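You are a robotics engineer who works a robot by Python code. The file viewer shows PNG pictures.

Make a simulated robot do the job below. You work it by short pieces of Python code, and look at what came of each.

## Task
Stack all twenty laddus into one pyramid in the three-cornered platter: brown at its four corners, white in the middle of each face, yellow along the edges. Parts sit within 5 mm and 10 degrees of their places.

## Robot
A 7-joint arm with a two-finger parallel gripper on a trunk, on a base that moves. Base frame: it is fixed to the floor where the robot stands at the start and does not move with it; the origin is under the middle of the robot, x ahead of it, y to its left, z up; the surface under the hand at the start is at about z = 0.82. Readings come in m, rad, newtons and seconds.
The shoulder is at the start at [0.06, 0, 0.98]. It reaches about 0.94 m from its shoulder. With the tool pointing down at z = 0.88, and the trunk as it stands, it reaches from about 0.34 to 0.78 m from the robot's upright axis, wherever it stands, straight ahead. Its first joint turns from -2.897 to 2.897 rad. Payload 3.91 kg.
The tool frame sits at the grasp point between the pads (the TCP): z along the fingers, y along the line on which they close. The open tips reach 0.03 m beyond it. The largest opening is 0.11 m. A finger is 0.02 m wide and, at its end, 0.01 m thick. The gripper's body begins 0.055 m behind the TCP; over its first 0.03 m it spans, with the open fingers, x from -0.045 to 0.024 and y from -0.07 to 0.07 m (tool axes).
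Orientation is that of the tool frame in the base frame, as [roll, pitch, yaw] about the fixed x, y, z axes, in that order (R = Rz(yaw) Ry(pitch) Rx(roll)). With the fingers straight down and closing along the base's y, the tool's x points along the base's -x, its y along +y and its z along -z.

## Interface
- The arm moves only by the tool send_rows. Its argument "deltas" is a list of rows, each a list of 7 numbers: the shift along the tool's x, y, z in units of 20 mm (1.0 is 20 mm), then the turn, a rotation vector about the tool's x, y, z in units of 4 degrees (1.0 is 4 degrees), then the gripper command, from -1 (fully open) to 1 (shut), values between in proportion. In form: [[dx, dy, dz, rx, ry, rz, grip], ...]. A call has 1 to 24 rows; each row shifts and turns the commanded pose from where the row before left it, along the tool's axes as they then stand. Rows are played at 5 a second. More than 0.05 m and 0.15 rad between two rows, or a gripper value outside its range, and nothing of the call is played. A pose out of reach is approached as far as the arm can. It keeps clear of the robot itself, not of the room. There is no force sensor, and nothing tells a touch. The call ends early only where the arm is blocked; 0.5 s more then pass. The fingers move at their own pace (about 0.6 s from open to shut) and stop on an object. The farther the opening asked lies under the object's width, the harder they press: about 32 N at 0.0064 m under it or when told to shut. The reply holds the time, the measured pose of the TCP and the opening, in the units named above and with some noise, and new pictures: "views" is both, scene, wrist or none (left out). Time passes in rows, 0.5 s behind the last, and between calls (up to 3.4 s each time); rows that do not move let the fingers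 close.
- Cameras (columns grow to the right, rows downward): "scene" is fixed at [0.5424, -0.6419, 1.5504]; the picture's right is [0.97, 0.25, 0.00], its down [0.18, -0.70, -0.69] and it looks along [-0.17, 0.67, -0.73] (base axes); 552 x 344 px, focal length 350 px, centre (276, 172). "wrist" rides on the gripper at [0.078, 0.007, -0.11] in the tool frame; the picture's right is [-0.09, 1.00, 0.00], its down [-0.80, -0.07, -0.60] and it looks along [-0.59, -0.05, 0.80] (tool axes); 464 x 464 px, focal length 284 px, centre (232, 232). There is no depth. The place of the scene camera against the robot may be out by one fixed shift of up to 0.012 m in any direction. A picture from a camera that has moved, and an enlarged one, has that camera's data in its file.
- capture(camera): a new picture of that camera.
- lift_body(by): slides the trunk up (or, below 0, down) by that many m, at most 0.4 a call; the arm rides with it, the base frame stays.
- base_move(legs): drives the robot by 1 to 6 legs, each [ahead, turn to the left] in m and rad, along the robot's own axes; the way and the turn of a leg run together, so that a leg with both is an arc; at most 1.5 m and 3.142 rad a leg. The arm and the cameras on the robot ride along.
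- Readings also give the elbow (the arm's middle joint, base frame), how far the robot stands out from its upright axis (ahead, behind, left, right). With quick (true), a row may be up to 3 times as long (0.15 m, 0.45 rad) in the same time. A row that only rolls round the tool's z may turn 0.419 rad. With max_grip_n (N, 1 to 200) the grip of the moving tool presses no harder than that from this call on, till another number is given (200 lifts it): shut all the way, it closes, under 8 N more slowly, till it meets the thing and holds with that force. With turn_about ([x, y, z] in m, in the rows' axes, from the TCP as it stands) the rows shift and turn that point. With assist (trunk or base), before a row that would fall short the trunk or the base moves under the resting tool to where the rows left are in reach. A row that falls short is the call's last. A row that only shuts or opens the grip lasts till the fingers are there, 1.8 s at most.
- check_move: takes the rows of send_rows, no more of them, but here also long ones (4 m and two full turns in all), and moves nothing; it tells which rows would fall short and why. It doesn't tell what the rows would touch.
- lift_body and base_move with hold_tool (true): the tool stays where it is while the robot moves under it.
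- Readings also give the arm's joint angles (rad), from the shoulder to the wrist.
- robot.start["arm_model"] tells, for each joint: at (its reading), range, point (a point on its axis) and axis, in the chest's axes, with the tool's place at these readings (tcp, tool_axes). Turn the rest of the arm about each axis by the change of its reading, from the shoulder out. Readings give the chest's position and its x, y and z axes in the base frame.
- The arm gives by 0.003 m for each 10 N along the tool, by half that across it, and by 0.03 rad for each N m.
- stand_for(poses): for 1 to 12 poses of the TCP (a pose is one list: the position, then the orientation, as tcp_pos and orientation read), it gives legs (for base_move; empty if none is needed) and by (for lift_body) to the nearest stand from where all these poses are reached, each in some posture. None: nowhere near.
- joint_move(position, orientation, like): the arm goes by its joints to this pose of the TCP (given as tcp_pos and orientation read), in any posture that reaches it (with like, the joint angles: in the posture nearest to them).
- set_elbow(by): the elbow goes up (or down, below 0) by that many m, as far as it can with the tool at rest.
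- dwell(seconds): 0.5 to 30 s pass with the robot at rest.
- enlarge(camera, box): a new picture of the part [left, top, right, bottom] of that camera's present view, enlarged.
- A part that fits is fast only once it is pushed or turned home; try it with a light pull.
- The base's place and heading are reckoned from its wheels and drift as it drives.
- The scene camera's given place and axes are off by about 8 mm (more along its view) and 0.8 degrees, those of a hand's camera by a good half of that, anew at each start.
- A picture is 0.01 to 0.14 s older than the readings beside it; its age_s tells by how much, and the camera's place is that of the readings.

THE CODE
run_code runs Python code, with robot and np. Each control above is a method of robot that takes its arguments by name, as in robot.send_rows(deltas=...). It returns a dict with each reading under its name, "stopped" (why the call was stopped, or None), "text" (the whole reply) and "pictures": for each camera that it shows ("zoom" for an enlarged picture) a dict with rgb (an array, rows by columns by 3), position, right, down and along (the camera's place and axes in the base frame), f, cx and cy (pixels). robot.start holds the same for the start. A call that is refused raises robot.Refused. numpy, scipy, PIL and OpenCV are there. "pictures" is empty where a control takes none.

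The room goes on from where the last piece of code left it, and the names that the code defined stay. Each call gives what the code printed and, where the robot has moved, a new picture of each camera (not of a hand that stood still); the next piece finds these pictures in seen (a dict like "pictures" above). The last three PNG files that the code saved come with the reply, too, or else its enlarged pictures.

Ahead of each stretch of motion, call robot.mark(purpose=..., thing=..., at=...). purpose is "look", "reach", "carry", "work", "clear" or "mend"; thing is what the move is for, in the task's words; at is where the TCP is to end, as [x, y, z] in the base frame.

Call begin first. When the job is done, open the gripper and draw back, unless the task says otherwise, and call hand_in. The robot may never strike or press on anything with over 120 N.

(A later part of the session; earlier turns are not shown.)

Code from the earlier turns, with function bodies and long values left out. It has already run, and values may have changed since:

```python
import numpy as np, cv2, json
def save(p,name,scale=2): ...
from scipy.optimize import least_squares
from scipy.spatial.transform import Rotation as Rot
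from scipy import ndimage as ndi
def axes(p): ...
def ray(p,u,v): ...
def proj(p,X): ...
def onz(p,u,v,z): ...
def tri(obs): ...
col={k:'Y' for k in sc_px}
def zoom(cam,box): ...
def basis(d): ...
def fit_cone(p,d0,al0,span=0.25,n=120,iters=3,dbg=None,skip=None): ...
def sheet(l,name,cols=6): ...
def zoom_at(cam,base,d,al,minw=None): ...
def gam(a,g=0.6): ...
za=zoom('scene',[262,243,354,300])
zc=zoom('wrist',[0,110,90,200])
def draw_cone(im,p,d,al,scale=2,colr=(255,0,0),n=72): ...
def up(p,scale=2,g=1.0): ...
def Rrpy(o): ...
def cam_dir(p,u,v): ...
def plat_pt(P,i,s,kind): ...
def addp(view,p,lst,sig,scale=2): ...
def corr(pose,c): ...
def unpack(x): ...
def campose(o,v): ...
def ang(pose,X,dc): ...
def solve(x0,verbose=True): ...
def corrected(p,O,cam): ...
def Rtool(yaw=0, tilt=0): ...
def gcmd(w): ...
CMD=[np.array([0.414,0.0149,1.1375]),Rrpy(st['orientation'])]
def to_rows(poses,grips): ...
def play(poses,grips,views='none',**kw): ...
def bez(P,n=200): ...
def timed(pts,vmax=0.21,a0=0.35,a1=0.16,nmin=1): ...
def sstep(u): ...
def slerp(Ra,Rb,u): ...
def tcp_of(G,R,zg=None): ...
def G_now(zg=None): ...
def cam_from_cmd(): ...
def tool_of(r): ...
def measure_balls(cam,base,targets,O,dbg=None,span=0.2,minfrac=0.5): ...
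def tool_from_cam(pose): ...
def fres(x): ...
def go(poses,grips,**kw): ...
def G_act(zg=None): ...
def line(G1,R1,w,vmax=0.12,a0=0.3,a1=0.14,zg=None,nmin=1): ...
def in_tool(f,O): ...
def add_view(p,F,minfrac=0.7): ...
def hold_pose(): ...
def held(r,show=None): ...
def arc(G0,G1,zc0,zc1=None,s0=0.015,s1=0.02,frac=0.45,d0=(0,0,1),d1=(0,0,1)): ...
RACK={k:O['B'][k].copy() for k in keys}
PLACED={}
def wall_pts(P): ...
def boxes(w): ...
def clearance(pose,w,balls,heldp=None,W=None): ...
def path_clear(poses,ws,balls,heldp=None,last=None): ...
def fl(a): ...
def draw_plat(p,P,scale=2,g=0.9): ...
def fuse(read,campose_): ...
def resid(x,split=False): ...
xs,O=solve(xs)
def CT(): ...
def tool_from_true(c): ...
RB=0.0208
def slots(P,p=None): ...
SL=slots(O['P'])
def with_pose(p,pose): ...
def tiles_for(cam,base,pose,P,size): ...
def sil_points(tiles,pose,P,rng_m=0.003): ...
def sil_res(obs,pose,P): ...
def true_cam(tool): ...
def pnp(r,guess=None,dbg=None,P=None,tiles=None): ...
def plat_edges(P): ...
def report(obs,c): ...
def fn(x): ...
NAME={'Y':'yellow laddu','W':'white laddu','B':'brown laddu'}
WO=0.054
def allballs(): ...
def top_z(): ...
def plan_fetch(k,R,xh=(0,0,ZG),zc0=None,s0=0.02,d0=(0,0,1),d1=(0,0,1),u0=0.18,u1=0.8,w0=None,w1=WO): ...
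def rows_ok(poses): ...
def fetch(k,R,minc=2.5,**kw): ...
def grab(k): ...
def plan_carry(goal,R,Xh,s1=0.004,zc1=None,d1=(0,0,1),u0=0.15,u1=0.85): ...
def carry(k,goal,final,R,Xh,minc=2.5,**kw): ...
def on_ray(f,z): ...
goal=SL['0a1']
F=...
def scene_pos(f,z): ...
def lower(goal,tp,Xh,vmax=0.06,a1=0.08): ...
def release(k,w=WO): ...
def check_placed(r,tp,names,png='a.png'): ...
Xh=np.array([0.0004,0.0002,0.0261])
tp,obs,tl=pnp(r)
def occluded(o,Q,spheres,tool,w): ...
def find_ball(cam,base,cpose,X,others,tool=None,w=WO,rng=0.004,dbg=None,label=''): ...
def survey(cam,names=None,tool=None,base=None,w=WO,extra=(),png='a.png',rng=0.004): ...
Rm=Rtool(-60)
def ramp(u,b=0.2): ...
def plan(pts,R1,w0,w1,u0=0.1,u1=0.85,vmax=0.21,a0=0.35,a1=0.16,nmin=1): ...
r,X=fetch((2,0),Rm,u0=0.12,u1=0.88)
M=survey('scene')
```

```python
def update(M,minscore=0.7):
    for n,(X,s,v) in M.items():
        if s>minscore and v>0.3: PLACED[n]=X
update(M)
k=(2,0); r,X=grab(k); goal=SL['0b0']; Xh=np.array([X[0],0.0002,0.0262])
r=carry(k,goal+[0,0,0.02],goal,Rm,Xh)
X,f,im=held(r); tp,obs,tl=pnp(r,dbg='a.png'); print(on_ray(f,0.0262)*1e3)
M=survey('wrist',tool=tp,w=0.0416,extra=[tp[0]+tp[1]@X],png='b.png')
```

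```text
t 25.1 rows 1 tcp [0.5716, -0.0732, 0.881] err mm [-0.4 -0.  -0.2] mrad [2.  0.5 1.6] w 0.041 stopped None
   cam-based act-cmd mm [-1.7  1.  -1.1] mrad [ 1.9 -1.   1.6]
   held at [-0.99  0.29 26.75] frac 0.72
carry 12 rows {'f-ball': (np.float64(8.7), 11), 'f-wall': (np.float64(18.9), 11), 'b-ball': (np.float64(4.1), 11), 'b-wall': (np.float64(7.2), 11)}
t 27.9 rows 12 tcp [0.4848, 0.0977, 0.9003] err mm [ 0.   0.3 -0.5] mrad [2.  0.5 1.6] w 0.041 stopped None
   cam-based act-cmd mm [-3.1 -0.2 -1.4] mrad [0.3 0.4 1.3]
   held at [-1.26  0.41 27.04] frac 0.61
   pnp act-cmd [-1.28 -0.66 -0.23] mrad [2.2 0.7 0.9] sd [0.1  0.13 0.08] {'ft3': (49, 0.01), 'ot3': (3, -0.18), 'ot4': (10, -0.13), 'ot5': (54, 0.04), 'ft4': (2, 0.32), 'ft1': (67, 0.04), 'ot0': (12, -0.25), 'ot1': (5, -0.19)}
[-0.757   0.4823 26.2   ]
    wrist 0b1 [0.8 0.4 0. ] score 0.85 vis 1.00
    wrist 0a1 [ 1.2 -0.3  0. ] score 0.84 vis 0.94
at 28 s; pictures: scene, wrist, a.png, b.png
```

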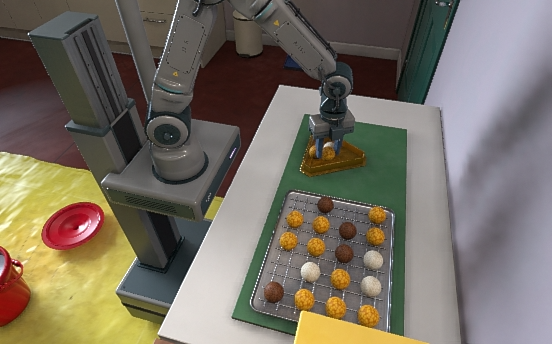

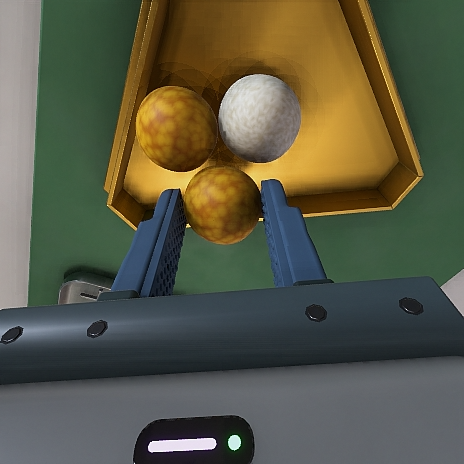

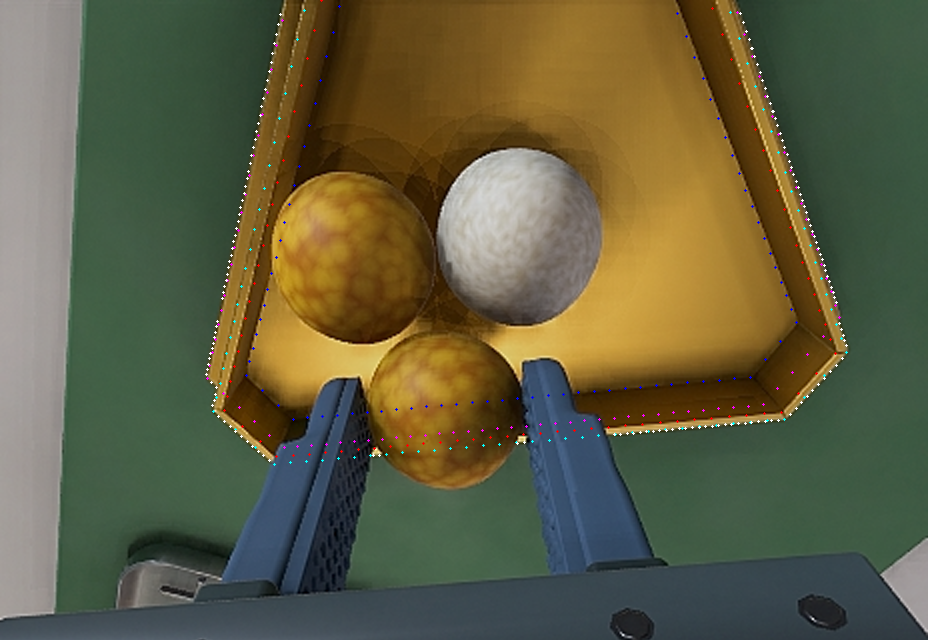

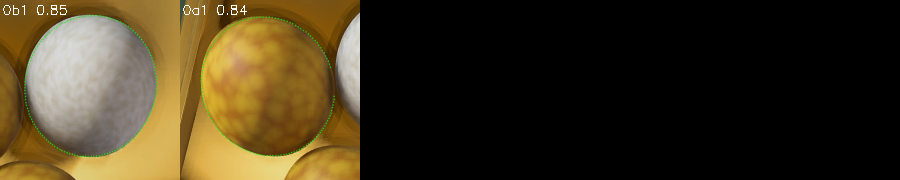

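```python
def gaps(x,name):
    P=O['P']; an=P[3]+np.arange(3)*2*np.pi/3; U=np.stack([np.cos(an),np.sin(an)],1); h=U@(x[:2]-P[:2])
    g=[P[4]+v-RB for v in h]+[np.linalg.norm(x[:2]-b[:2])-2*RB for n,b in PLACED.items() if n[0]==name[0] and n!=name]
    return np.array(g)
def best_spot(name,m=0.0006):
    s0=SL[name]
    fn=lambda d:np.r_[d*0.15,np.maximum(m-gaps(s0+[d[0],d[1],0],name),0)]*1e3
    d=least_squares(fn,[0,0],x_scale=1e-3).x; x=s0+[d[0],d[1],0]; g=gaps(x,name)
    print('   spot',name,(d*1e3).round(2),'gaps',(np.sort(g)[:4]*1e3).round(2)); return x
goal=best_spot('0b0'); Xh=np.array([-0.0008,0.0003,0.0263])
r=lower(goal+[0,0,0.0006],tp,Xh)
tp,obs,tl=pnp(r); print((tp[0]+tp[1]@Xh-goal)*1e3)
r=release(k); tp,obs,tl=pnp(r); PLACED['0b0']=goal.copy()
M=survey('wrist',tool=tp)
```

```text
spot 0b0 [1.08 0.18] gaps [ 0.27  0.39  0.42 38.37]
   lower by [  1.9   0.1 -19.4]
t 29.0 rows 4 tcp [0.4852, 0.0974, 0.8815] err mm [-1.5 -0.   0.1] mrad [2.  0.5 1.6] w 0.041 stopped None
   cam-based act-cmd mm [-1.5 -0.8 -1.2] mrad [1.6 0.7 0.9]
   pnp act-cmd [-1.35 -0.85  0.04] mrad [2.9 0.8 0.9] sd [0.08 0.11 0.07] {'ft3': (49, 0.02), 'ot3': (5, -0.19), 'ot4': (10, -0.09), 'ot5': (64, 0.04), 'ft4': (1, 0.46), 'ft1': (43, 0.05), 'ot0': (10, -0.27), 'ot1': (6, -0.17)}
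[-0.0813 -0.1648  0.8676]
t 29.6 rows 1 tcp [0.4853, 0.0972, 0.8819] err mm [-1.4 -0.2  0.5] mrad [1.4 1.5 1.6] w 0.0542 stopped None
   cam-based act-cmd mm [-1.5 -1.  -0.8] mrad [1.6 1.8 0.8]
   pnp act-cmd [-1.31 -1.09 -0.04] mrad [2.4 2.1 1. ] sd [0.08 0.1  0.07] {'ft3': (49, 0.02), 'ot3': (5, -0.2), 'ot4': (7, -0.11), 'ot5': (66, 0.05), 'ft4': (1, 0.42), 'ft1': (43, 0.05), 'ot0': (10, -0.25), 'ot1': (6, -0.19)}
    wrist 0b1 [0.8 0.4 0. ] score 0.85 vis 1.00
    wrist 0a1 [ 1.  -0.2  0. ] score 0.83 vis 0.93
    wrist 0b0 [0.8 0.2 0. ] score 0.87 vis 0.74
at 30 s; pictures: scene, wrist, a.png
```

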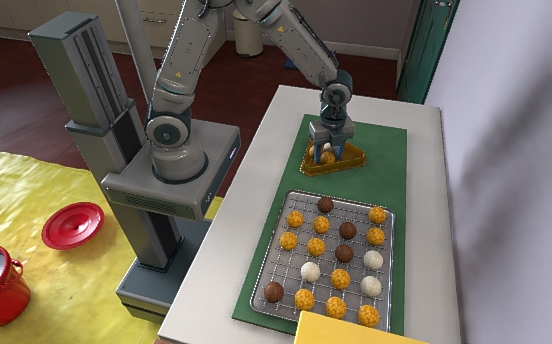

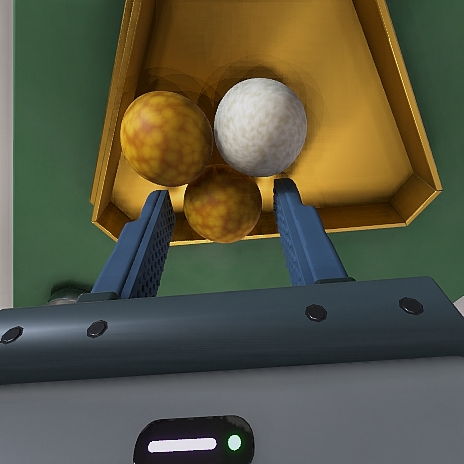

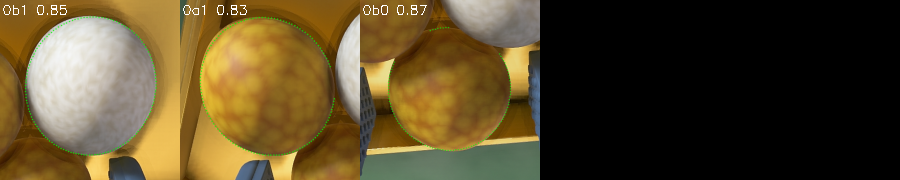

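```python
update(M); PLACED['0b1']=SL['0b1']+[0.0006,0.0001,0]; PLACED['0b0']=SL['0b0']+[0.0007,0.0,0]
OFF=np.array([-0.0009,-0.0006,-0.0002])
Rt=Rtool(0,15)
for h in (0.0005,0.001,0.002):
    for w in (0.0416,0.054):
        print(h,w,{a:round(b*1e3,1) for a,b in clearance((SL['0c0']+[0,0,h]-Rt@[0,0,0.0265],Rt),w,list(PLACED.values())).items()})
poses,ws,c=plan_fetch((0,1),Rt,xh=(0,0,0.0265),d1=-Rt[:,2],u0=0.15,u1=0.85)
print(rows_ok(poses),robot.check_move(deltas=to_rows(poses,[0]*len(poses)))['text'])
```

```text
0.0005 0.0416 {'f-ball': np.float64(5.2), 'f-wall': np.float64(0.6)}
0.0005 0.054 {'f-ball': np.float64(5.9), 'f-wall': np.float64(2.1)}
0.001 0.0416 {'f-ball': np.float64(5.2), 'f-wall': np.float64(1.0)}
0.001 0.054 {'f-ball': np.float64(5.9), 'f-wall': np.float64(2.6)}
0.002 0.0416 {'f-ball': np.float64(5.2), 'f-wall': np.float64(2.0)}
0.002 0.054 {'f-ball': np.float64(5.8), 'f-wall': np.float64(3.6)}
fetch (0, 1) 15 rows {'f-ball': (np.float64(5.6), 0), 'f-wall': (np.float64(11.6), 0)}
True every row is in reach
at 30 s; pictures: scene, wrist
```

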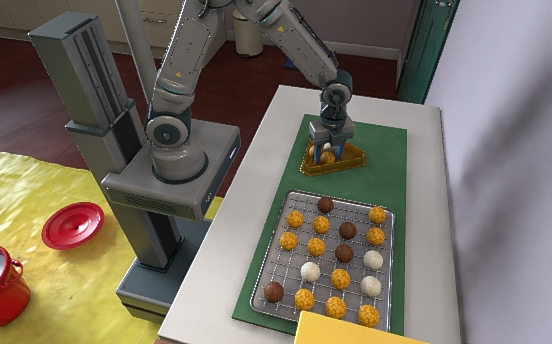

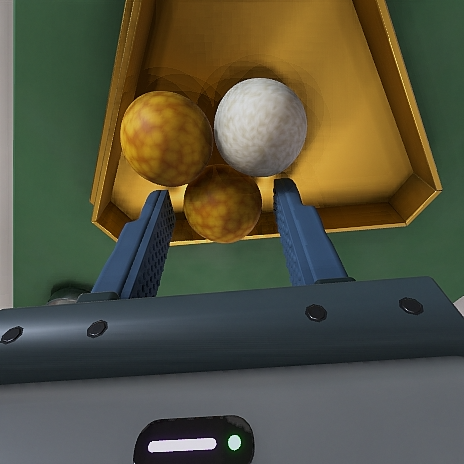

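```python
c0=campose(O,0);cs=campose(O,'s')
for a,b in (((131,116),(70,351)),((327,94),(110,224)),((598,64),(163,62))):
    X,e=tri([(c0[0],c0[1]@cam_dir(zc,a[0]/2,a[1]/2)),(cs[0],cs[1]@cam_dir(za,b[0]/2,b[1]/2))]); print(X,(X-O['B'][(0,3)])*1e3,np.round(e,4))
print('wire dia',30/2/zc['f']*0.42)
print(O['B'][(0,2)]-O['B'][(0,3)])
```

```text
[ 0.415  -0.2788  0.8358] [-28.3192 -13.8826 -19.0707] [0.0001 0.0001]
[ 0.415  -0.2517  0.8359] [-28.2871  13.2651 -19.0124] [0.0001 0.0001]
[ 0.4152 -0.2148  0.8355] [-28.0276  50.1782 -19.4225] [0.0002 0.0002]
wire dia 0.004296528677623951
[0.0001 0.0638 0.    ]
at 30 s; pictures: none, as the robot has not moved
```

```python
Rt=Rtool(0,18); k=(0,1)
r,X=fetch(k,Rt,xh=(0,0,0.0265),d1=-Rt[:,2],u0=0.15,u1=0.85,w1=0.052)
```

```text
fetch (0, 1) 15 rows {'f-ball': (np.float64(5.2), 14), 'f-wall': (np.float64(11.6), 0)}
t 33.3 rows 15 tcp [0.4431, -0.1278, 0.8792] err mm [-1.4  0.7 -1.1] mrad [ 0.6  1.  -1.6] w 0.053 stopped None
   cam-based act-cmd mm [-2.6 -0.6 -0.4] mrad [ 1.1 -2.2 -2.1]
   held at [-0.65 -0.32 26.32] frac 0.69
at 33 s; pictures: scene, wrist, 182_zoom.png
```

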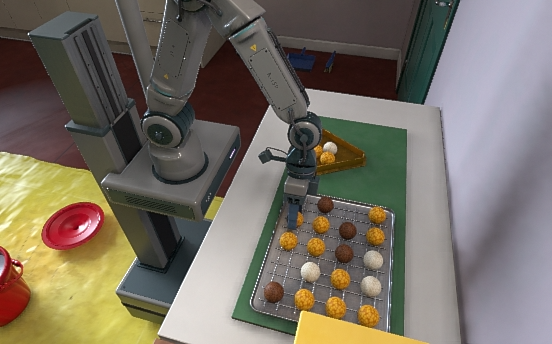

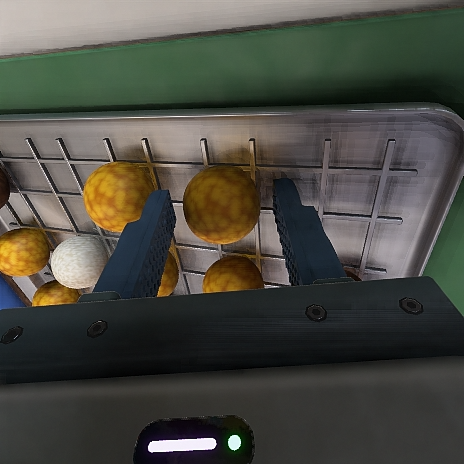

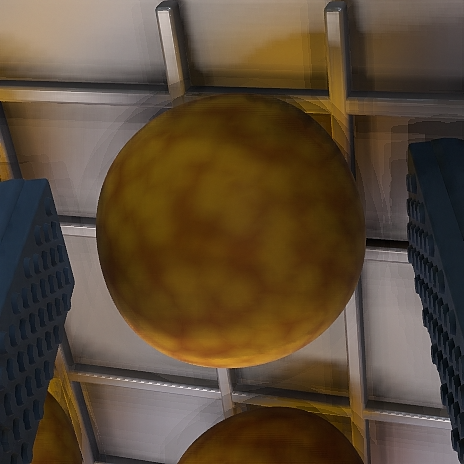

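```python
r,X=grab(k); goal=best_spot('0c0'); Xh=np.array([X[0],0.0002,0.0264])
r=carry(k,goal+[0,0,0.02],goal,Rt,Xh)
X,f,im=held(r); tp,obs,tl=pnp(r); print(on_ray(f,0.0264)*1e3)
M=survey('wrist',tool=tp,w=0.0416,extra=[tp[0]+tp[1]@X],png='b.png')
```

```text
t 34.8 rows 1 tcp [0.4441, -0.1308, 0.8804] err mm [-0.4 -2.3  0.1] mrad [ 2.6 -1.  -0.6] w 0.041 stopped None
   cam-based act-cmd mm [-1.3 -0.3 -0.7] mrad [ 1.2 -0.3 -0.7]
   held at [-0.52  0.2  25.78] frac 0.76
   spot 0c0 [0.52 0.21] gaps [ 0.58  0.58  0.65 31.19]
carry 14 rows {'f-ball': (np.float64(6.7), 13), 'f-wall': (np.float64(21.1), 13), 'b-ball': (np.float64(5.1), 13), 'b-wall': (np.float64(7.2), 13)}
t 37.9 rows 14 tcp [0.5222, 0.1261, 0.8997] err mm [-0.3  0.2  0.1] mrad [ 2.6 -1.  -0.6] w 0.041 stopped None
   cam-based act-cmd mm [-2.8 -0.  -0.3] mrad [-0.1 -0.3 -1.8]
   held at [-0.3   0.32 25.55] frac 0.72
   pnp act-cmd [-0.86 -0.55 -0.04] mrad [ 0.8  0.3 -1.4] sd [0.18 0.1  0.13] {'ot4': (7, -0.01), 'ot5': (48, 0.04), 'ot0': (6, -0.11), 'ot1': (69, 0.02), 'ft1': (82, -0.01)}
[-0.8104  0.2497 26.4   ]
    wrist 0b1 [0.4 0.4 0. ] score 0.88 vis 0.99
    wrist 0a1 [ 1.1 -0.4  0. ] score 0.64 vis 0.94
    wrist 0b0 [0.8 0.1 0. ] score 0.91 vis 0.74
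at 38 s; pictures: scene, wrist, b.png
```

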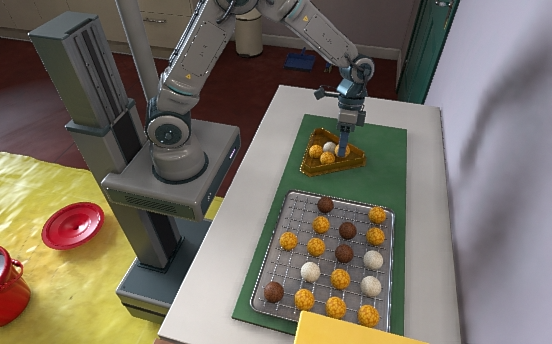

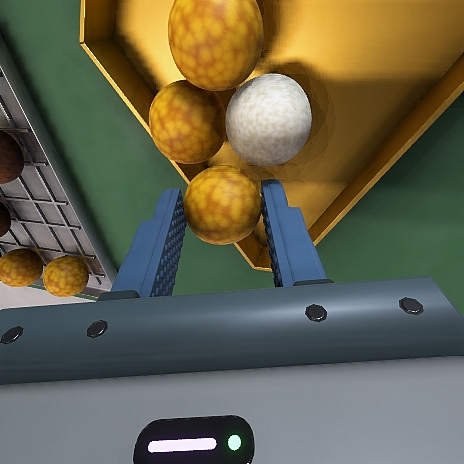

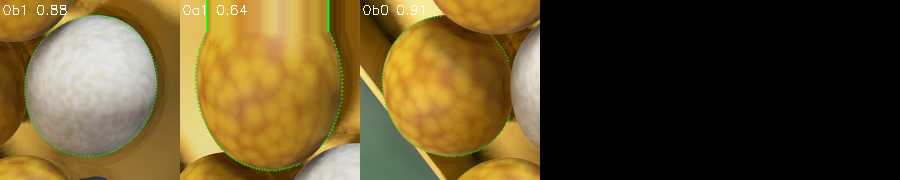

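```python
Xh=np.array([-0.0005,0.00025,0.0259]); gl=goal+[0,0,0.0008]
print({a:round(b*1e3,1) for a,b in clearance((gl-Rt@Xh,Rt),0.0416,list(PLACED.values()),Xh).items()})
r=lower(gl,tp,Xh)
tp,obs,tl=pnp(r); print((tp[0]+tp[1]@Xh-goal)*1e3)
r=release(k); tp,obs,tl=pnp(r); PLACED['0c0']=goal.copy()
M=survey('wrist',tool=tp)
```

```text
{'f-ball': np.float64(5.2), 'f-wall': np.float64(1.5), 'b-ball': np.float64(0.6), 'b-wall': np.float64(0.6)}
   lower by [ -0.   -0.3 -19.8]
t 38.9 rows 4 tcp [0.5214, 0.1257, 0.8804] err mm [-1.1  0.   0.6] mrad [ 2.6 -1.  -0.6] w 0.041 stopped None
   cam-based act-cmd mm [-2.7  0.4 -1.6] mrad [ 1.6  0.9 -2.5]
   pnp act-cmd [-0.93 -0.73  0.31] mrad [ 1.7  0.5 -0.5] sd [0.19 0.09 0.13] {'ot4': (7, -0.01), 'ot5': (55, 0.01), 'ot1': (47, 0.0)}
[-0.0677 -0.1561  1.1393]
t 39.5 rows 1 tcp [0.5222, 0.1259, 0.8798] err mm [-0.3  0.2 -0. ] mrad [ 2.6 -1.  -0.6] w 0.054 stopped None
   cam-based act-cmd mm [-2.8  0.2 -2.2] mrad [ 1.6  1.8 -2.6]
   pnp act-cmd [-0.88 -0.91 -0.45] mrad [ 1.7  1.2 -0.5] sd [0.2  0.1  0.14] {'ot4': (7, -0.0), 'ot5': (59, 0.01), 'ot1': (34, 0.0)}
    wrist 0b1 [0.9 0.1 0. ] score 0.87 vis 0.94
    wrist 0a1 [ 1.1 -0.4  0. ] score 0.63 vis 0.94
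    wrist 0b0 [0.8 0.1 0. ] score 0.88 vis 0.71
    wrist 0c0 [ 0.5 -0.1  0. ] score 0.85 vis 0.72
at 40 s; pictures: scene, wrist, a.png
```

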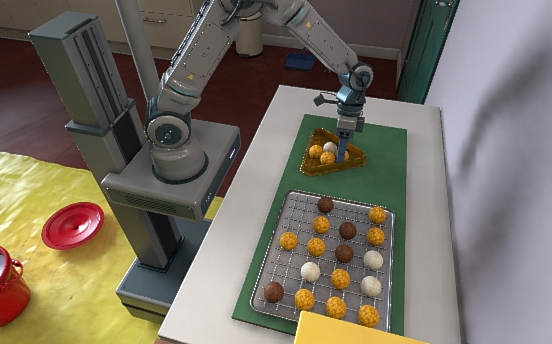

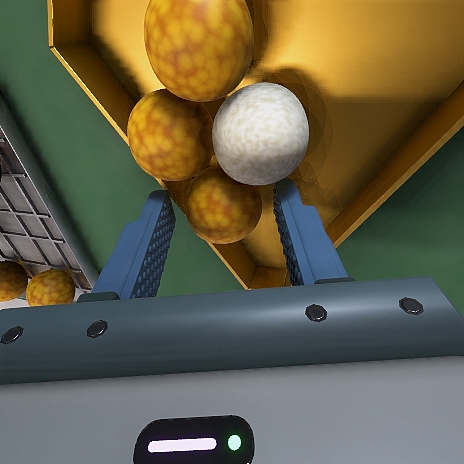

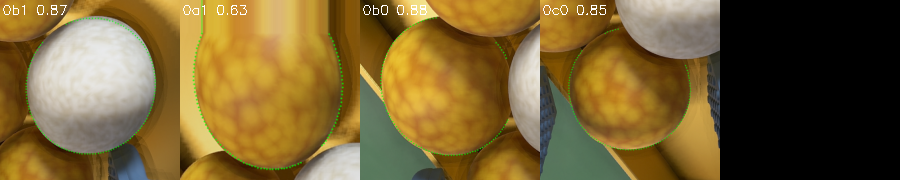

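```python
PLACED['0c0']=SL['0c0']+[0.0004,0.0,0]
Rp=Rtool(60); k=(3,0)
r,X=fetch(k,Rp,xh=(0,0,0.0262),d0=-CMD[1][:,2],u0=0.15,u1=0.88)
assert abs(X[0])<0.003 and abs(X[1])<0.003 and 0.024<X[2]<0.0283
M=survey('scene')
r,X=grab(k); goal=best_spot('0c1'); Xh=np.array([X[0],0.0002,0.0262])
r=carry(k,goal+[0,0,0.02],goal,Rp,Xh)
X,f,im=held(r); tp,obs,tl=pnp(r); print(on_ray(f,0.0262)*1e3)
M=survey('wrist',tool=tp,w=0.0416,extra=[tp[0]+tp[1]@X],png='b.png')
```

```text
fetch (3, 0) 15 rows {'f-ball': (np.float64(5.9), 0), 'f-wall': (np.float64(5.3), 0)}
t 42.9 rows 15 tcp [0.6341, -0.0725, 0.8805] err mm [-2.2  0.7 -0.8] mrad [ 2.7 -3.4  3.4] w 0.054 stopped None
   cam-based act-cmd mm [-1.9  0.   0.2] mrad [0.4 0.4 1.4]
   held at [ 1.44 -0.14 25.66] frac 0.91
    scene 0b1 [0.9 0.5 0. ] score 1.00 vis 0.49
    scene 0a1 [ 0.8 -0.6  0. ] score 0.93 vis 0.84
    scene 0b0 [ 0.8 -0.5  0. ] score 0.96 vis 0.72
    scene 0c0 [0.6 0.6 0. ] score 0.95 vis 0.59
t 44.1 rows 1 tcp [0.6342, -0.0724, 0.8807] err mm [-2.1  0.8 -0.6] mrad [2.2 1.8 5.4] w 0.0411 stopped None
   cam-based act-cmd mm [-1.   1.4 -0.4] mrad [1.  0.3 2.8]
   held at [ 1.05  0.32 25.69] frac 0.81
   spot 0c1 [ 0.55 -0.14] gaps [ 0.51  0.53  0.56 31.46]
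carry 13 rows {'f-ball': (np.float64(11.0), 12), 'f-wall': (np.float64(17.5), 12), 'b-ball': (np.float64(5.0), 12), 'b-wall': (np.float64(7.1), 12)}
t 47.1 rows 13 tcp [0.5223, 0.161, 0.9004] err mm [-1.6  0.3 -0.3] mrad [2.2 1.8 5.4] w 0.0406 stopped None
   cam-based act-cmd mm [-2.2  2.7 -1.7] mrad [-1.   3.5  3.6]
   held at [ 1.05  0.31 25.66] frac 0.78
   pnp act-cmd [-0.69 -0.42  0.05] mrad [0.4 3.7 1.9] sd [0.13 0.11 0.09] {'ft5': (49, 0.03), 'ot0': (10, -0.12), 'ot1': (53, 0.04), 'ot5': (3, -0.17), 'ft0': (2, 0.21), 'ft3': (59, 0.03), 'ot2': (10, -0.25), 'ot3': (4, -0.13)}
[ 0.7351  0.2592 26.2   ]
    wrist 0b1 [0.6 0.1 0. ] score 0.81 vis 0.88
    wrist 0a1 [ 0.8 -0.5  0. ] score 0.49 vis 0.93
    wrist 0b0 [ 0.7 -0.1  0. ] score 0.51 vis 1.00
    wrist 0c0 [ 0.4 -0.3  0. ] score 0.73 vis 0.85
at 47 s; pictures: scene, wrist, a.png, b.png
```

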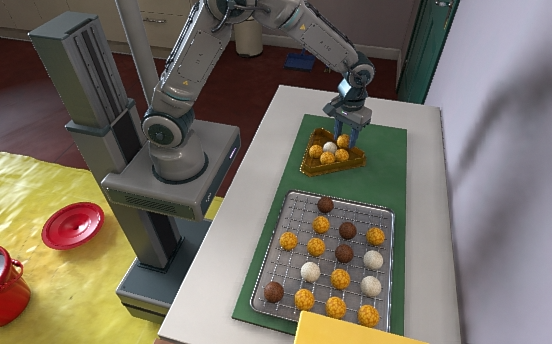

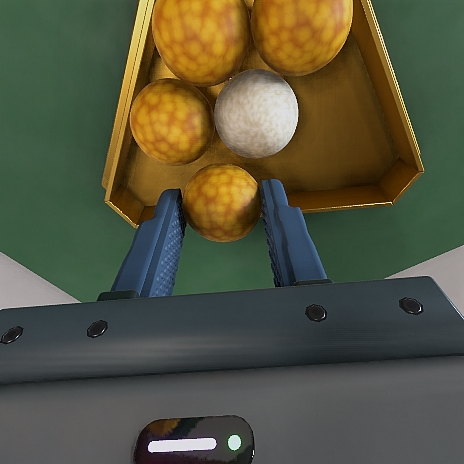

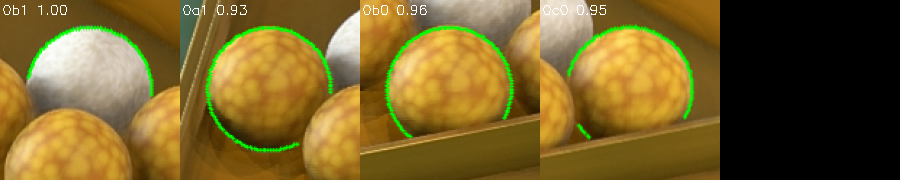

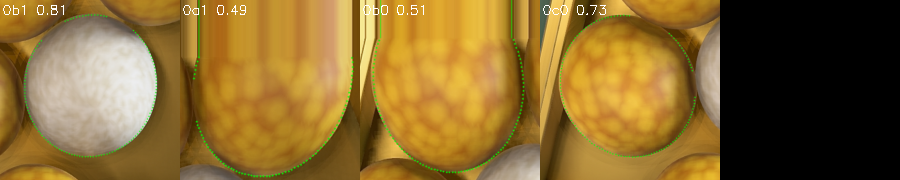

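```python
Xh=np.array([0.001,0.0003,0.0258]); gl=goal+[0,0,0.0006]
r=lower(gl,tp,Xh)
r=release(k); tp,obs,tl=pnp(r); PLACED['0c1']=goal.copy()
M=survey('wrist',tool=tp,names=['0b1','0c0','0c1'],png='b.png')
update({n:v for n,v in M.items() if n=='0c1'})
k=(0,2); Rt=Rtool(0,-18)
r,X=fetch(k,Rt,xh=(0,0,0.0265),d1=-Rt[:,2],u0=0.12,u1=0.88)
```

```text
lower by [ -0.1  -0.3 -20.1]
t 48.1 rows 4 tcp [0.5227, 0.1608, 0.8799] err mm [-1.1  0.4 -0.7] mrad [2.2 1.8 5.4] w 0.0406 stopped None
   cam-based act-cmd mm [-1.1  0.9  0.1] mrad [0.6 0.8 2.9]
t 48.9 rows 1 tcp [0.5226, 0.1602, 0.8809] err mm [-1.2 -0.2  0.3] mrad [ 3.4 -0.1  5.4] w 0.0538 stopped None
   cam-based act-cmd mm [-1.9  0.3 -1.5] mrad [ 2.6 -0.9  3.8]
   pnp act-cmd [-0.99 -1.12 -0.35] mrad [2.5 0.2 3.1] sd [0.1  0.08 0.07] {'ft5': (47, 0.03), 'ot0': (7, -0.18), 'ot1': (68, 0.05), 'ot5': (5, -0.19), 'ft0': (1, 0.3), 'ft3': (41, 0.03), 'ot2': (10, -0.19), 'ot3': (6, -0.04)}
    wrist 0b1 [ 0.7 -0.3  0. ] score 0.82 vis 0.87
    wrist 0c0 [ 0.6 -0.5  0. ] score 0.64 vis 0.83
    wrist 0c1 [0.4 0.4 0. ] score 0.70 vis 0.74
fetch (0, 2) 16 rows {'f-ball': (np.float64(5.6), 0), 'f-wall': (np.float64(10.4), 0)}
t 52.6 rows 16 tcp [0.4439, -0.2094, 0.8805] err mm [-0.4 -0.6  0.2] mrad [ 3.5 -6.   6.6] w 0.0538 stopped None
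   cam-based act-cmd mm [-0.3 -0.7 -0.6] mrad [ 3.6 -4.   4.8]
   held at [ 1.32  0.39 25.75] frac 0.76
at 53 s; pictures: scene, wrist, b.png
```

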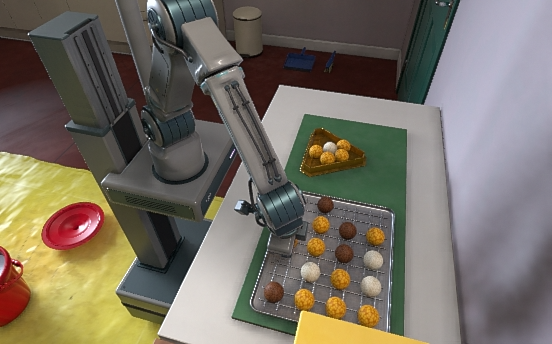

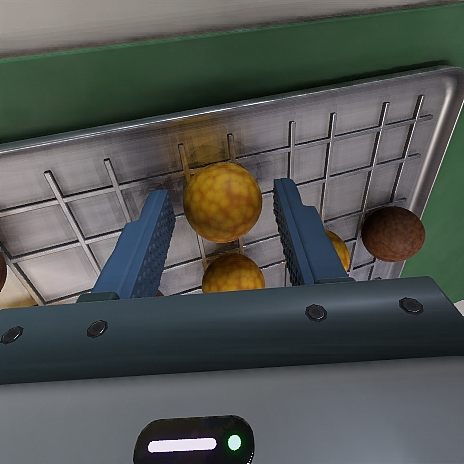

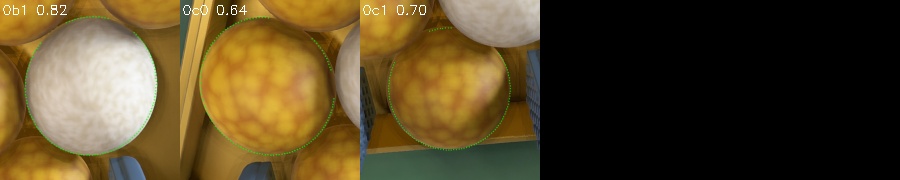

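```python
M=survey('scene')
PLACED['0c1']=SL['0c1']+[0.0005,0.0004,0]
r,X=grab(k); goal=best_spot('0b2'); Xh=np.array([X[0],0.0002,0.026]); Rt=Rtool(-60,-18)
OFF=np.array([-0.0009,-0.0006,-0.0001])
poses,ws,c=plan_carry(goal+[0,0,0.02],Rt,Xh); cm=robot.check_move(deltas=to_rows(poses,[1]*len(poses)))['text']; print(cm)
assert 'every row' in cm
r=carry(k,goal+[0,0,0.02],goal,Rt,Xh)
X,f,im=held(r); tp,obs,tl=pnp(r); print(on_ray(f,0.026)*1e3)
M=survey('wrist',tool=tp,w=0.0416,extra=[tp[0]+tp[1]@X],png='b.png')
```

```text
scene 0b1 [0.7 0.4 0. ] score 1.00 vis 0.49
    scene 0a1 [ 0.9 -0.7  0. ] score 0.93 vis 0.84
    scene 0b0 [ 0.8 -0.5  0. ] score 0.96 vis 0.72
    scene 0c0 [0.6 0.3 0. ] score 0.93 vis 0.59
    scene 0c1 [0.6 0.5 0. ] score 0.98 vis 0.60
t 53.8 rows 1 tcp [0.4439, -0.2101, 0.8804] err mm [-0.4 -1.3  0.1] mrad [ 3.4 -3.   0.6] w 0.0412 stopped None
   cam-based act-cmd mm [-1.7 -1.3 -1.9] mrad [ 1.  -0.9  0.3]
   held at [ 0.46  0.14 25.06] frac 0.78
   spot 0b2 [0. 0.] gaps [ 0.6   0.66  0.94 31.34]
carry 17 rows {'f-ball': (np.float64(6.9), 16), 'f-wall': (np.float64(20.6), 16), 'b-ball': (np.float64(5.1), 16), 'b-wall': (np.float64(7.2), 16)}
every row is in reach
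carry 17 rows {'f-ball': (np.float64(6.9), 16), 'f-wall': (np.float64(20.6), 16), 'b-ball': (np.float64(5.1), 16), 'b-wall': (np.float64(7.2), 16)}
t 57.6 rows 17 tcp [0.4779, 0.1763, 0.9] err mm [-1.2 -0.5  1. ] mrad [ 4.  -2.8  3.6] w 0.041 stopped None
   cam-based act-cmd mm [-2.5  0.9  0. ] mrad [ 5.4 -2.2  3.9]
   held at [ 1.07  0.75 23.36] frac 0.57
   pnp act-cmd [-1.01 -1.25  0.84] mrad [ 5.1 -2.   3. ] sd [0.1  0.11 0.29] {'ft1': (47, 0.05), 'ft2': (15, -0.14), 'ft3': (80, 0.03), 'fb2': (15, -0.09), 'fb3': (30, -0.02), 'ot5': (3, -0.29)}
[-0.5114  0.5276 26.    ]
    wrist 0b1 [ 1.2 -0.2  0. ] score 0.97 vis 0.28
    wrist 0a1 [ 0.8 -0.1  0. ] score 0.78 vis 0.38
    wrist 0c1 [1.6 0.  0. ] score 0.91 vis 0.22
at 58 s; pictures: scene, wrist, a.png, b.png
```

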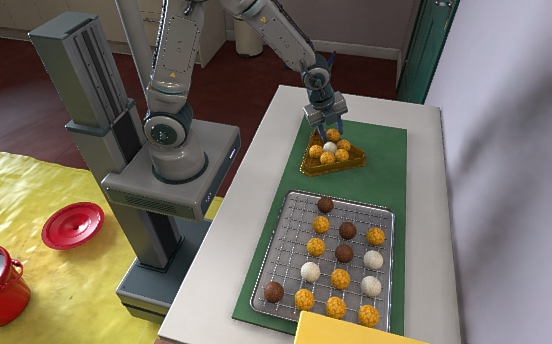

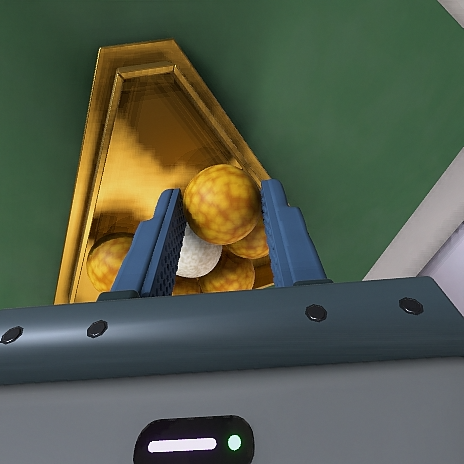

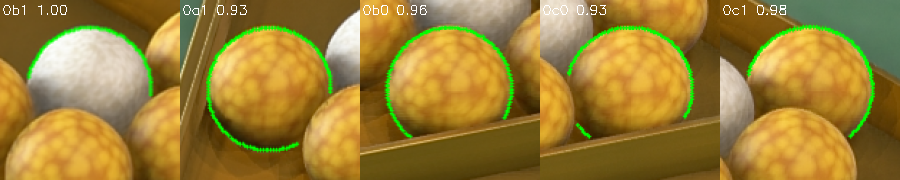

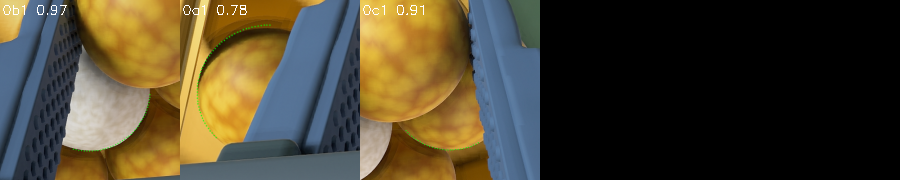

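```python
def held_scene(tp,Xh,png='a.png'):
    c=tp[0]+tp[1]@Xh; dbg=[]
    res=find_ball('scene',robot.capture(camera='scene')['pictures']['scene'],campose(O,'s'),c,list(PLACED.values()),tp,0.0416,0.003,dbg,'held')
    if png and dbg: sheet(dbg,png,1)
    return res
def held_wrist(r,tp,Xh,png='b.png'):
    c=tp[0]+tp[1]@Xh; dbg=[]
    res=find_ball('wrist',r['pictures']['wrist'],true_cam(tp),c,[],tp,0.0416,0.002,dbg,'held')
    if png and dbg: sheet(dbg,png,1)
    return res
Xh=np.array([0.0002,0.0002,0.0254])
a=held_scene(tp,Xh); b=held_wrist(r,tp,Xh); print(a,b)
cs=campose(O,'s')[0]; cw_=true_cam(tp)[0]; nrm=lambda v:v/np.linalg.norm(v)
Y,e=tri([(cs,nrm(a[0]-cs)),(cw_,nrm(b[0]-cw_))]); print(tp[1].T@(Y-tp[0])*1e3,e,(Y-goal)*1e3)
z=zoom('scene',[290,118,382,175]); save(z,'c.png')
```

```text
(array([0.486 , 0.1786, 0.8758]), np.float64(0.8561122316221491), np.float64(0.7152777777777778)) (array([0.485 , 0.1797, 0.8758]), np.float64(0.8020408580247319), np.float64(0.7916666666666666))
[-0.5731  0.2888 26.2906] [np.float64(0.00026946607117642846), np.float64(0.00026946607117631283)] [ 0.5928 -1.3054 20.7213]
at 58 s; pictures: a.png, b.png, c.png
```

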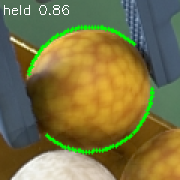

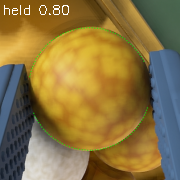

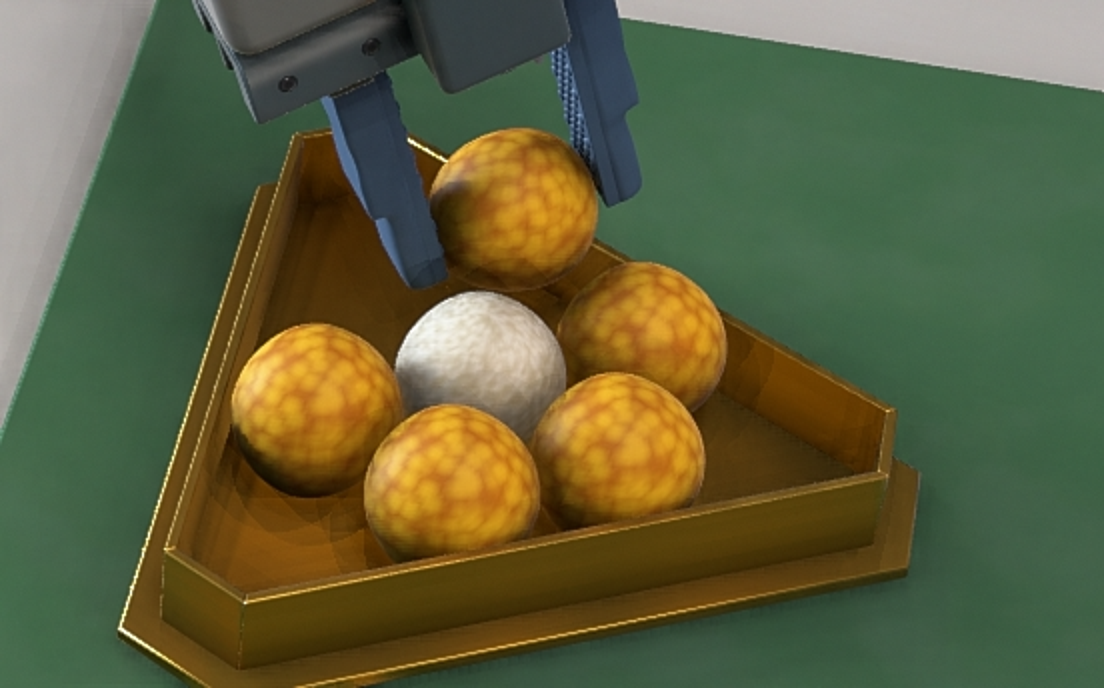

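```python
Xh=np.array([-0.0004,0.0003,0.026]); cur=goal+[0.0004,-0.001,0.0205]
tp2=(cur-tp[1]@Xh,tp[1]); gl=goal+[0,0,0.0009]
print({a:round(b*1e3,1) for a,b in clearance((gl-Rt@Xh,Rt),0.0416,list(PLACED.values()),Xh).items()})
r=lower(gl,tp2,Xh)
r=release(k); tp,obs,tl=pnp(r); PLACED['0b2']=goal.copy()
M=survey('scene',tool=tp)
z=zoom('scene',[290,118,382,175]); save(z,'c.png')
```

```text
{'f-ball': np.float64(6.4), 'f-wall': np.float64(1.5), 'b-ball': np.float64(0.6), 'b-wall': np.float64(0.7)}
   lower by [ -0.4   1.  -19.6]
t 58.9 rows 4 tcp [0.4769, 0.1783, 0.8798] err mm [-1.8  0.5  0.4] mrad [ 5.  -4.6  5.6] w 0.041 stopped None
   cam-based act-cmd mm [-2.2  0.  -0. ] mrad [ 5.1 -2.7  2.3]
t 59.5 rows 1 tcp [0.4769, 0.1781, 0.8802] err mm [-1.8  0.3  0.8] mrad [ 4.  -2.8  5.6] w 0.0541 stopped None
   cam-based act-cmd mm [-2.1 -0.2  0.4] mrad [ 5.1 -1.4  2.3]
   pnp act-cmd [-0.92 -1.35  1.41] mrad [ 4.4 -2.2  3. ] sd [0.07 0.09 0.48] {'ft1': (42, -0.01), 'ft3': (69, -0.0), 'fb2': (15, -0.0)}
    scene 0b1 [0.7 0.5 0. ] score 1.00 vis 0.49
    scene 0a1 [ 0.9 -0.7  0. ] score 0.93 vis 0.84
    scene 0b0 [ 0.8 -0.5  0. ] score 0.96 vis 0.72
    scene 0c0 [0.6 0.3 0. ] score 0.93 vis 0.59
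    scene 0c1 [0.7 0.4 0. ] score 0.96 vis 0.60
    scene 0b2 [ 0.  -0.8  0. ] score 0.95 vis 0.58
at 60 s; pictures: scene, wrist, a.png, c.png
```

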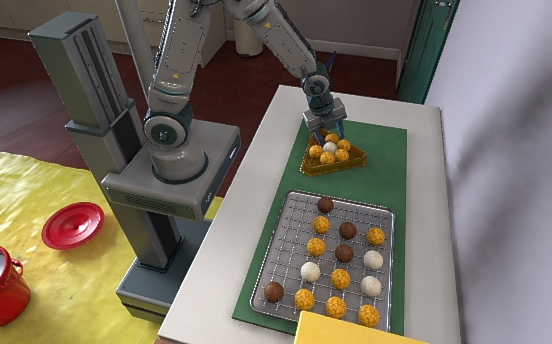

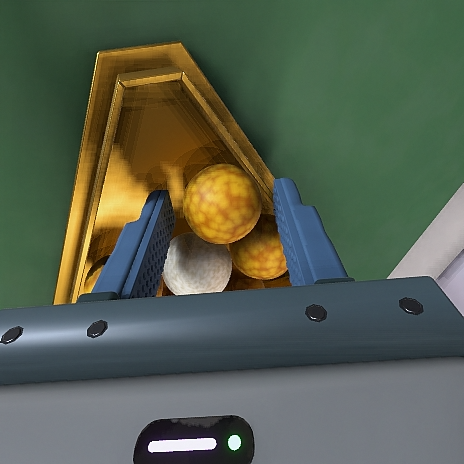

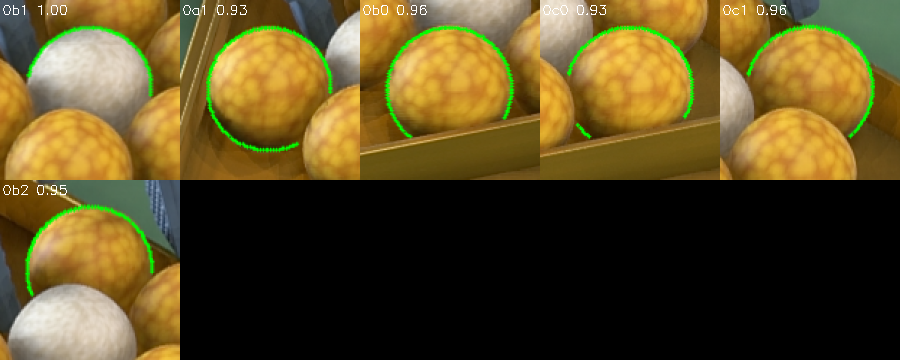

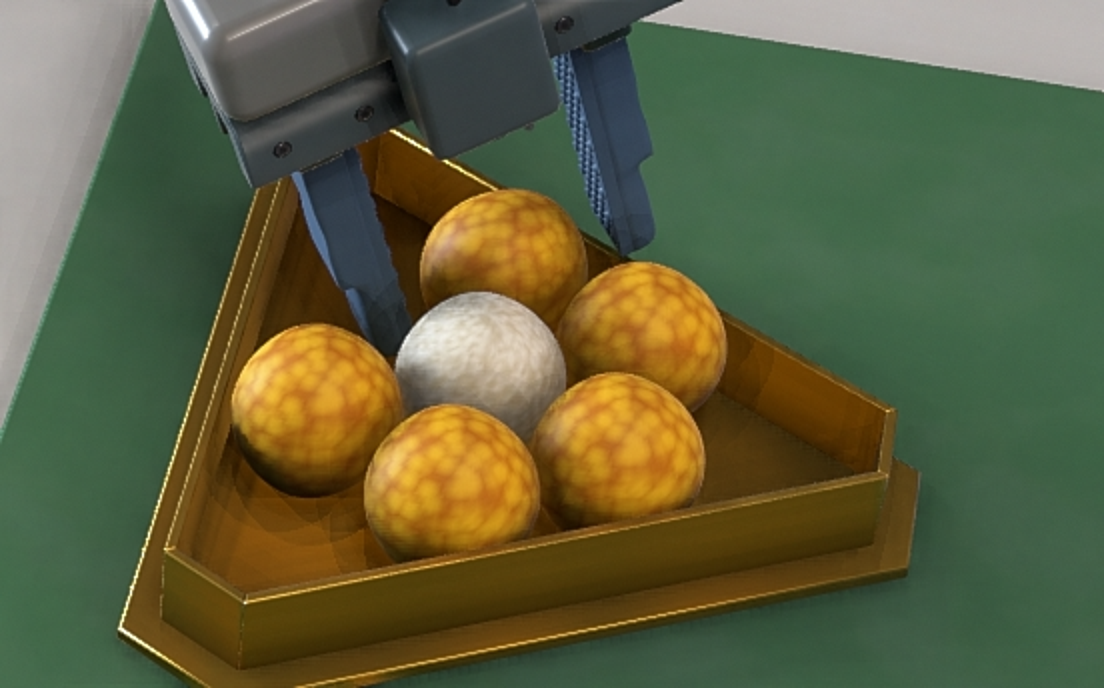

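```python
PLACED['0b2']=SL['0b2']+[0.0,-0.0005,0]; PLACED['0a1']=SL['0a1']+[0.0009,-0.0005,0]
goal=best_spot('0a2')
def lowest(pose,w):
    return min((pose[0]+pose[1]@np.array([x,y,z]))[2] for lo,hi in boxes(w) for x in(lo[0],hi[0]) for y in(lo[1],hi[1]) for z in(lo[2],hi[2]))
for t in (22,25,28,30,32):
    Rt=Rtool(0,t)
    for h in (0.003,0.005,0.007,0.009):
        pose=(goal+[0,0,h]-Rt@[0,0,0.0268],Rt)
        print(t,h,[round(clearance(pose,w,list(PLACED.values()))['f-ball']*1e3,1) for w in(0.0416,0.054)],round(clearance(pose,0.054,[])['f-wall']*1e3,1),'floor',round((lowest(pose,0.054)-O['P'][2])*1e3,1))
for t in (20,22,24):
    Rt=Rtool(0,t); pose=(RACK[(3,1)]-Rt@[0,0,0.0268],Rt); print(t,[round((lowest(pose,w)-0.8549)*1e3,1) for w in (0.05,0.054)])
```

```text
spot 0a2 [-0.06 -0.17] gaps [0.59 0.59 1.04 1.14]
22 0.003 [np.float64(-3.7), np.float64(-5.2)] 10.5 floor 6.8
22 0.005 [np.float64(-2.3), np.float64(-3.4)] 11.0 floor 8.8
22 0.007 [np.float64(-0.7), np.float64(-1.5)] 11.3 floor 10.8
22 0.009 [np.float64(0.9), np.float64(0.3)] 11.3 floor 12.8
25 0.003 [np.float64(-2.2), np.float64(-3.3)] 10.3 floor 5.1
25 0.005 [np.float64(-0.8), np.float64(-1.5)] 10.4 floor 7.1
25 0.007 [np.float64(0.8), np.float64(0.4)] 10.9 floor 9.1
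25 0.009 [np.float64(2.4), np.float64(2.2)] 11.3 floor 11.1
28 0.003 [np.float64(-0.7), np.float64(-1.3)] 9.2 floor 3.4
28 0.005 [np.float64(0.8), np.float64(0.4)] 10.0 floor 5.4
28 0.007 [np.float64(2.4), np.float64(2.2)] 10.3 floor 7.4
28 0.009 [np.float64(4.0), np.float64(4.0)] 10.7 floor 9.4
30 0.003 [np.float64(0.3), np.float64(-0.1)] 8.3 floor 2.3
30 0.005 [np.float64(1.9), np.float64(1.6)] 9.2 floor 4.3
30 0.007 [np.float64(3.5), np.float64(3.4)] 10.1 floor 6.3
30 0.009 [np.float64(5.1), np.float64(5.1)] 10.4 floor 8.3
32 0.003 [np.float64(1.4), np.float64(1.1)] 7.4 floor 1.2
32 0.005 [np.float64(2.9), np.float64(2.8)] 8.4 floor 3.2
32 0.007 [np.float64(4.6), np.float64(4.5)] 9.3 floor 5.2
32 0.009 [np.float64(5.9), np.float64(6.2)] 10.3 floor 7.2
20 [np.float64(-15.2), np.float64(-15.8)]
22 [np.float64(-16.3), np.float64(-17.0)]
24 [np.float64(-17.4), np.float64(-18.2)]
at 60 s; pictures: none, as the robot has not moved
```

```python
k=(3,1); Rk=Rtool(0,22); kw=dict(xh=(0,0,0.027),d0=-CMD[1][:,2],d1=-Rk[:,2],u0=0.12,u1=0.88)
OFF=np.array([-0.001,-0.0004,-0.0003])
poses,ws,c=plan_fetch(k,Rk,**kw); cm=robot.check_move(deltas=to_rows(poses,[0]*len(poses)))['text']; print(cm); assert 'every row' in cm
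r,X=fetch(k,Rk,**kw)
M=survey('scene')
```

```text
fetch (3, 1) 16 rows {'f-ball': (np.float64(5.9), 0), 'f-wall': (np.float64(5.1), 0)}
every row is in reach
fetch (3, 1) 16 rows {'f-ball': (np.float64(5.9), 0), 'f-wall': (np.float64(5.1), 0)}
t 63.4 rows 16 tcp [0.6352, -0.1253, 0.8806] err mm [-1.2  1.9  0.4] mrad [ 2.4 -4.   1.6] w 0.0541 stopped None
   cam-based act-cmd mm [-1.6  0.9 -1.2] mrad [ 1.9 -2.8  0.4]
   held at [ 0.47  0.63 27.18] frac 0.73
    scene 0b1 [0.8 0.3 0. ] score 1.00 vis 0.49
    scene 0a1 [ 0.8 -0.6  0. ] score 0.93 vis 0.84
    scene 0b0 [ 0.8 -0.5  0. ] score 0.95 vis 0.72
    scene 0c0 [0.6 0.3 0. ] score 0.94 vis 0.59
    scene 0c1 [0.7 0.4 0. ] score 0.98 vis 0.60
    scene 0b2 [ 0.1 -0.7  0. ] score 0.99 vis 0.58
at 63 s; pictures: scene, wrist, a.png
```

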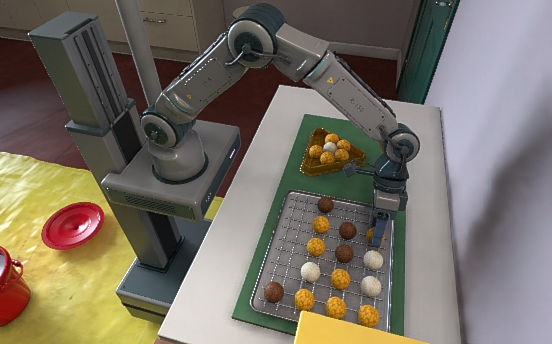

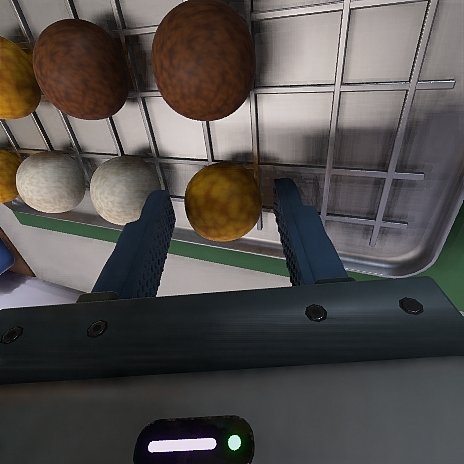

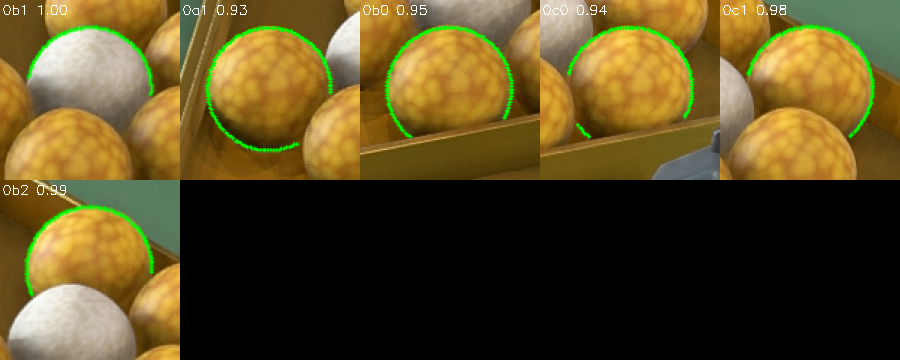

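```python
r,X=grab(k); Xh=np.array([X[0],0.0003,0.027]); Rt=Rtool(0,29); OFF=np.array([-0.0009,-0.0005,-0.0001])
poses,ws,c=plan_carry(goal+[0,0,0.024],Rt,Xh); cm=robot.check_move(deltas=to_rows(poses,[1]*len(poses)))['text']; print(cm)
assert 'every row' in cm
r=carry(k,goal+[0,0,0.024],goal,Rt,Xh)
X,f,im=held(r); tp,obs,tl=pnp(r); print(on_ray(f,0.027)*1e3)
def held3(r,tp,Xh):
    a=held_scene(tp,Xh); b=held_wrist(r,tp,Xh)
    cs=campose(O,'s')[0]; cw_=true_cam(tp)[0]
    if a is None: print('   wrist only',(tp[1].T@(b[0]-tp[0])*1e3).round(2)); return b[0]
    Y,e=tri([(cs,nrm(a[0]-cs)),(cw_,nrm(b[0]-cw_))]); print('   held3 in tool',(tp[1].T@(Y-tp[0])*1e3).round(2),'miss',round(e[0]*2e3,2),'scores',np.round([a[1],a[2],b[1],b[2]],2)); return Y
Y=held3(r,tp,Xh); print((Y-goal)*1e3,(tp[0]+tp[1]@Xh-goal)*1e3)
z=zoom('scene',[290,118,382,175]); save(z,'c.png')
```

```text
t 64.7 rows 1 tcp [0.6355, -0.1255, 0.8805] err mm [-0.9  1.7  0.3] mrad [ 2.4 -2.   1.6] w 0.041 stopped None
   cam-based act-cmd mm [-1.2  0.7 -1.2] mrad [ 2.8 -1.7  0.1]
   held at [ 0.21  0.22 27.49] frac 0.77
carry 15 rows {'f-ball': (np.float64(6.9), 14), 'f-wall': (np.float64(12.4), 14), 'b-ball': (np.float64(6.9), 14), 'b-wall': (np.float64(9.9), 14)}
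every row is in reach
carry 15 rows {'f-ball': (np.float64(6.9), 14), 'f-wall': (np.float64(12.4), 14), 'b-ball': (np.float64(6.9), 14), 'b-wall': (np.float64(9.9), 14)}
t 68.1 rows 15 tcp [0.4486, 0.1722, 0.903] err mm [-0.9 -0.6  0.9] mrad [ 2.6 -7.   1.6] w 0.041 stopped None
   cam-based act-cmd mm [-0.8 -0.2  0.6] mrad [ 2.4 -5.3  0.5]
   held at [ 0.44  0.36 27.2 ] frac 0.72
   pnp act-cmd [-0.22 -0.88  0.71] mrad [ 7.5 -2.9  1.5] sd [0.11 0.18 0.2 ] {'ot4': (10, -0.04), 'ot5': (30, -0.05), 'ft4': (6, 0.53), 'fb3': (98, 0.05), 'ft1': (65, 0.05), 'fb2': (28, -0.11)}
[ 0.556   0.3764 27.    ]
   held3 in tool [ 0.45  0.28 27.14] miss 0.2 scores [0.89 0.78 0.84 0.79]
[ 0.5309 -0.2888 24.6053] [ 0.7646 -0.2013 24.7141]
at 68 s; pictures: scene, wrist, a.png, b.png, c.png
```

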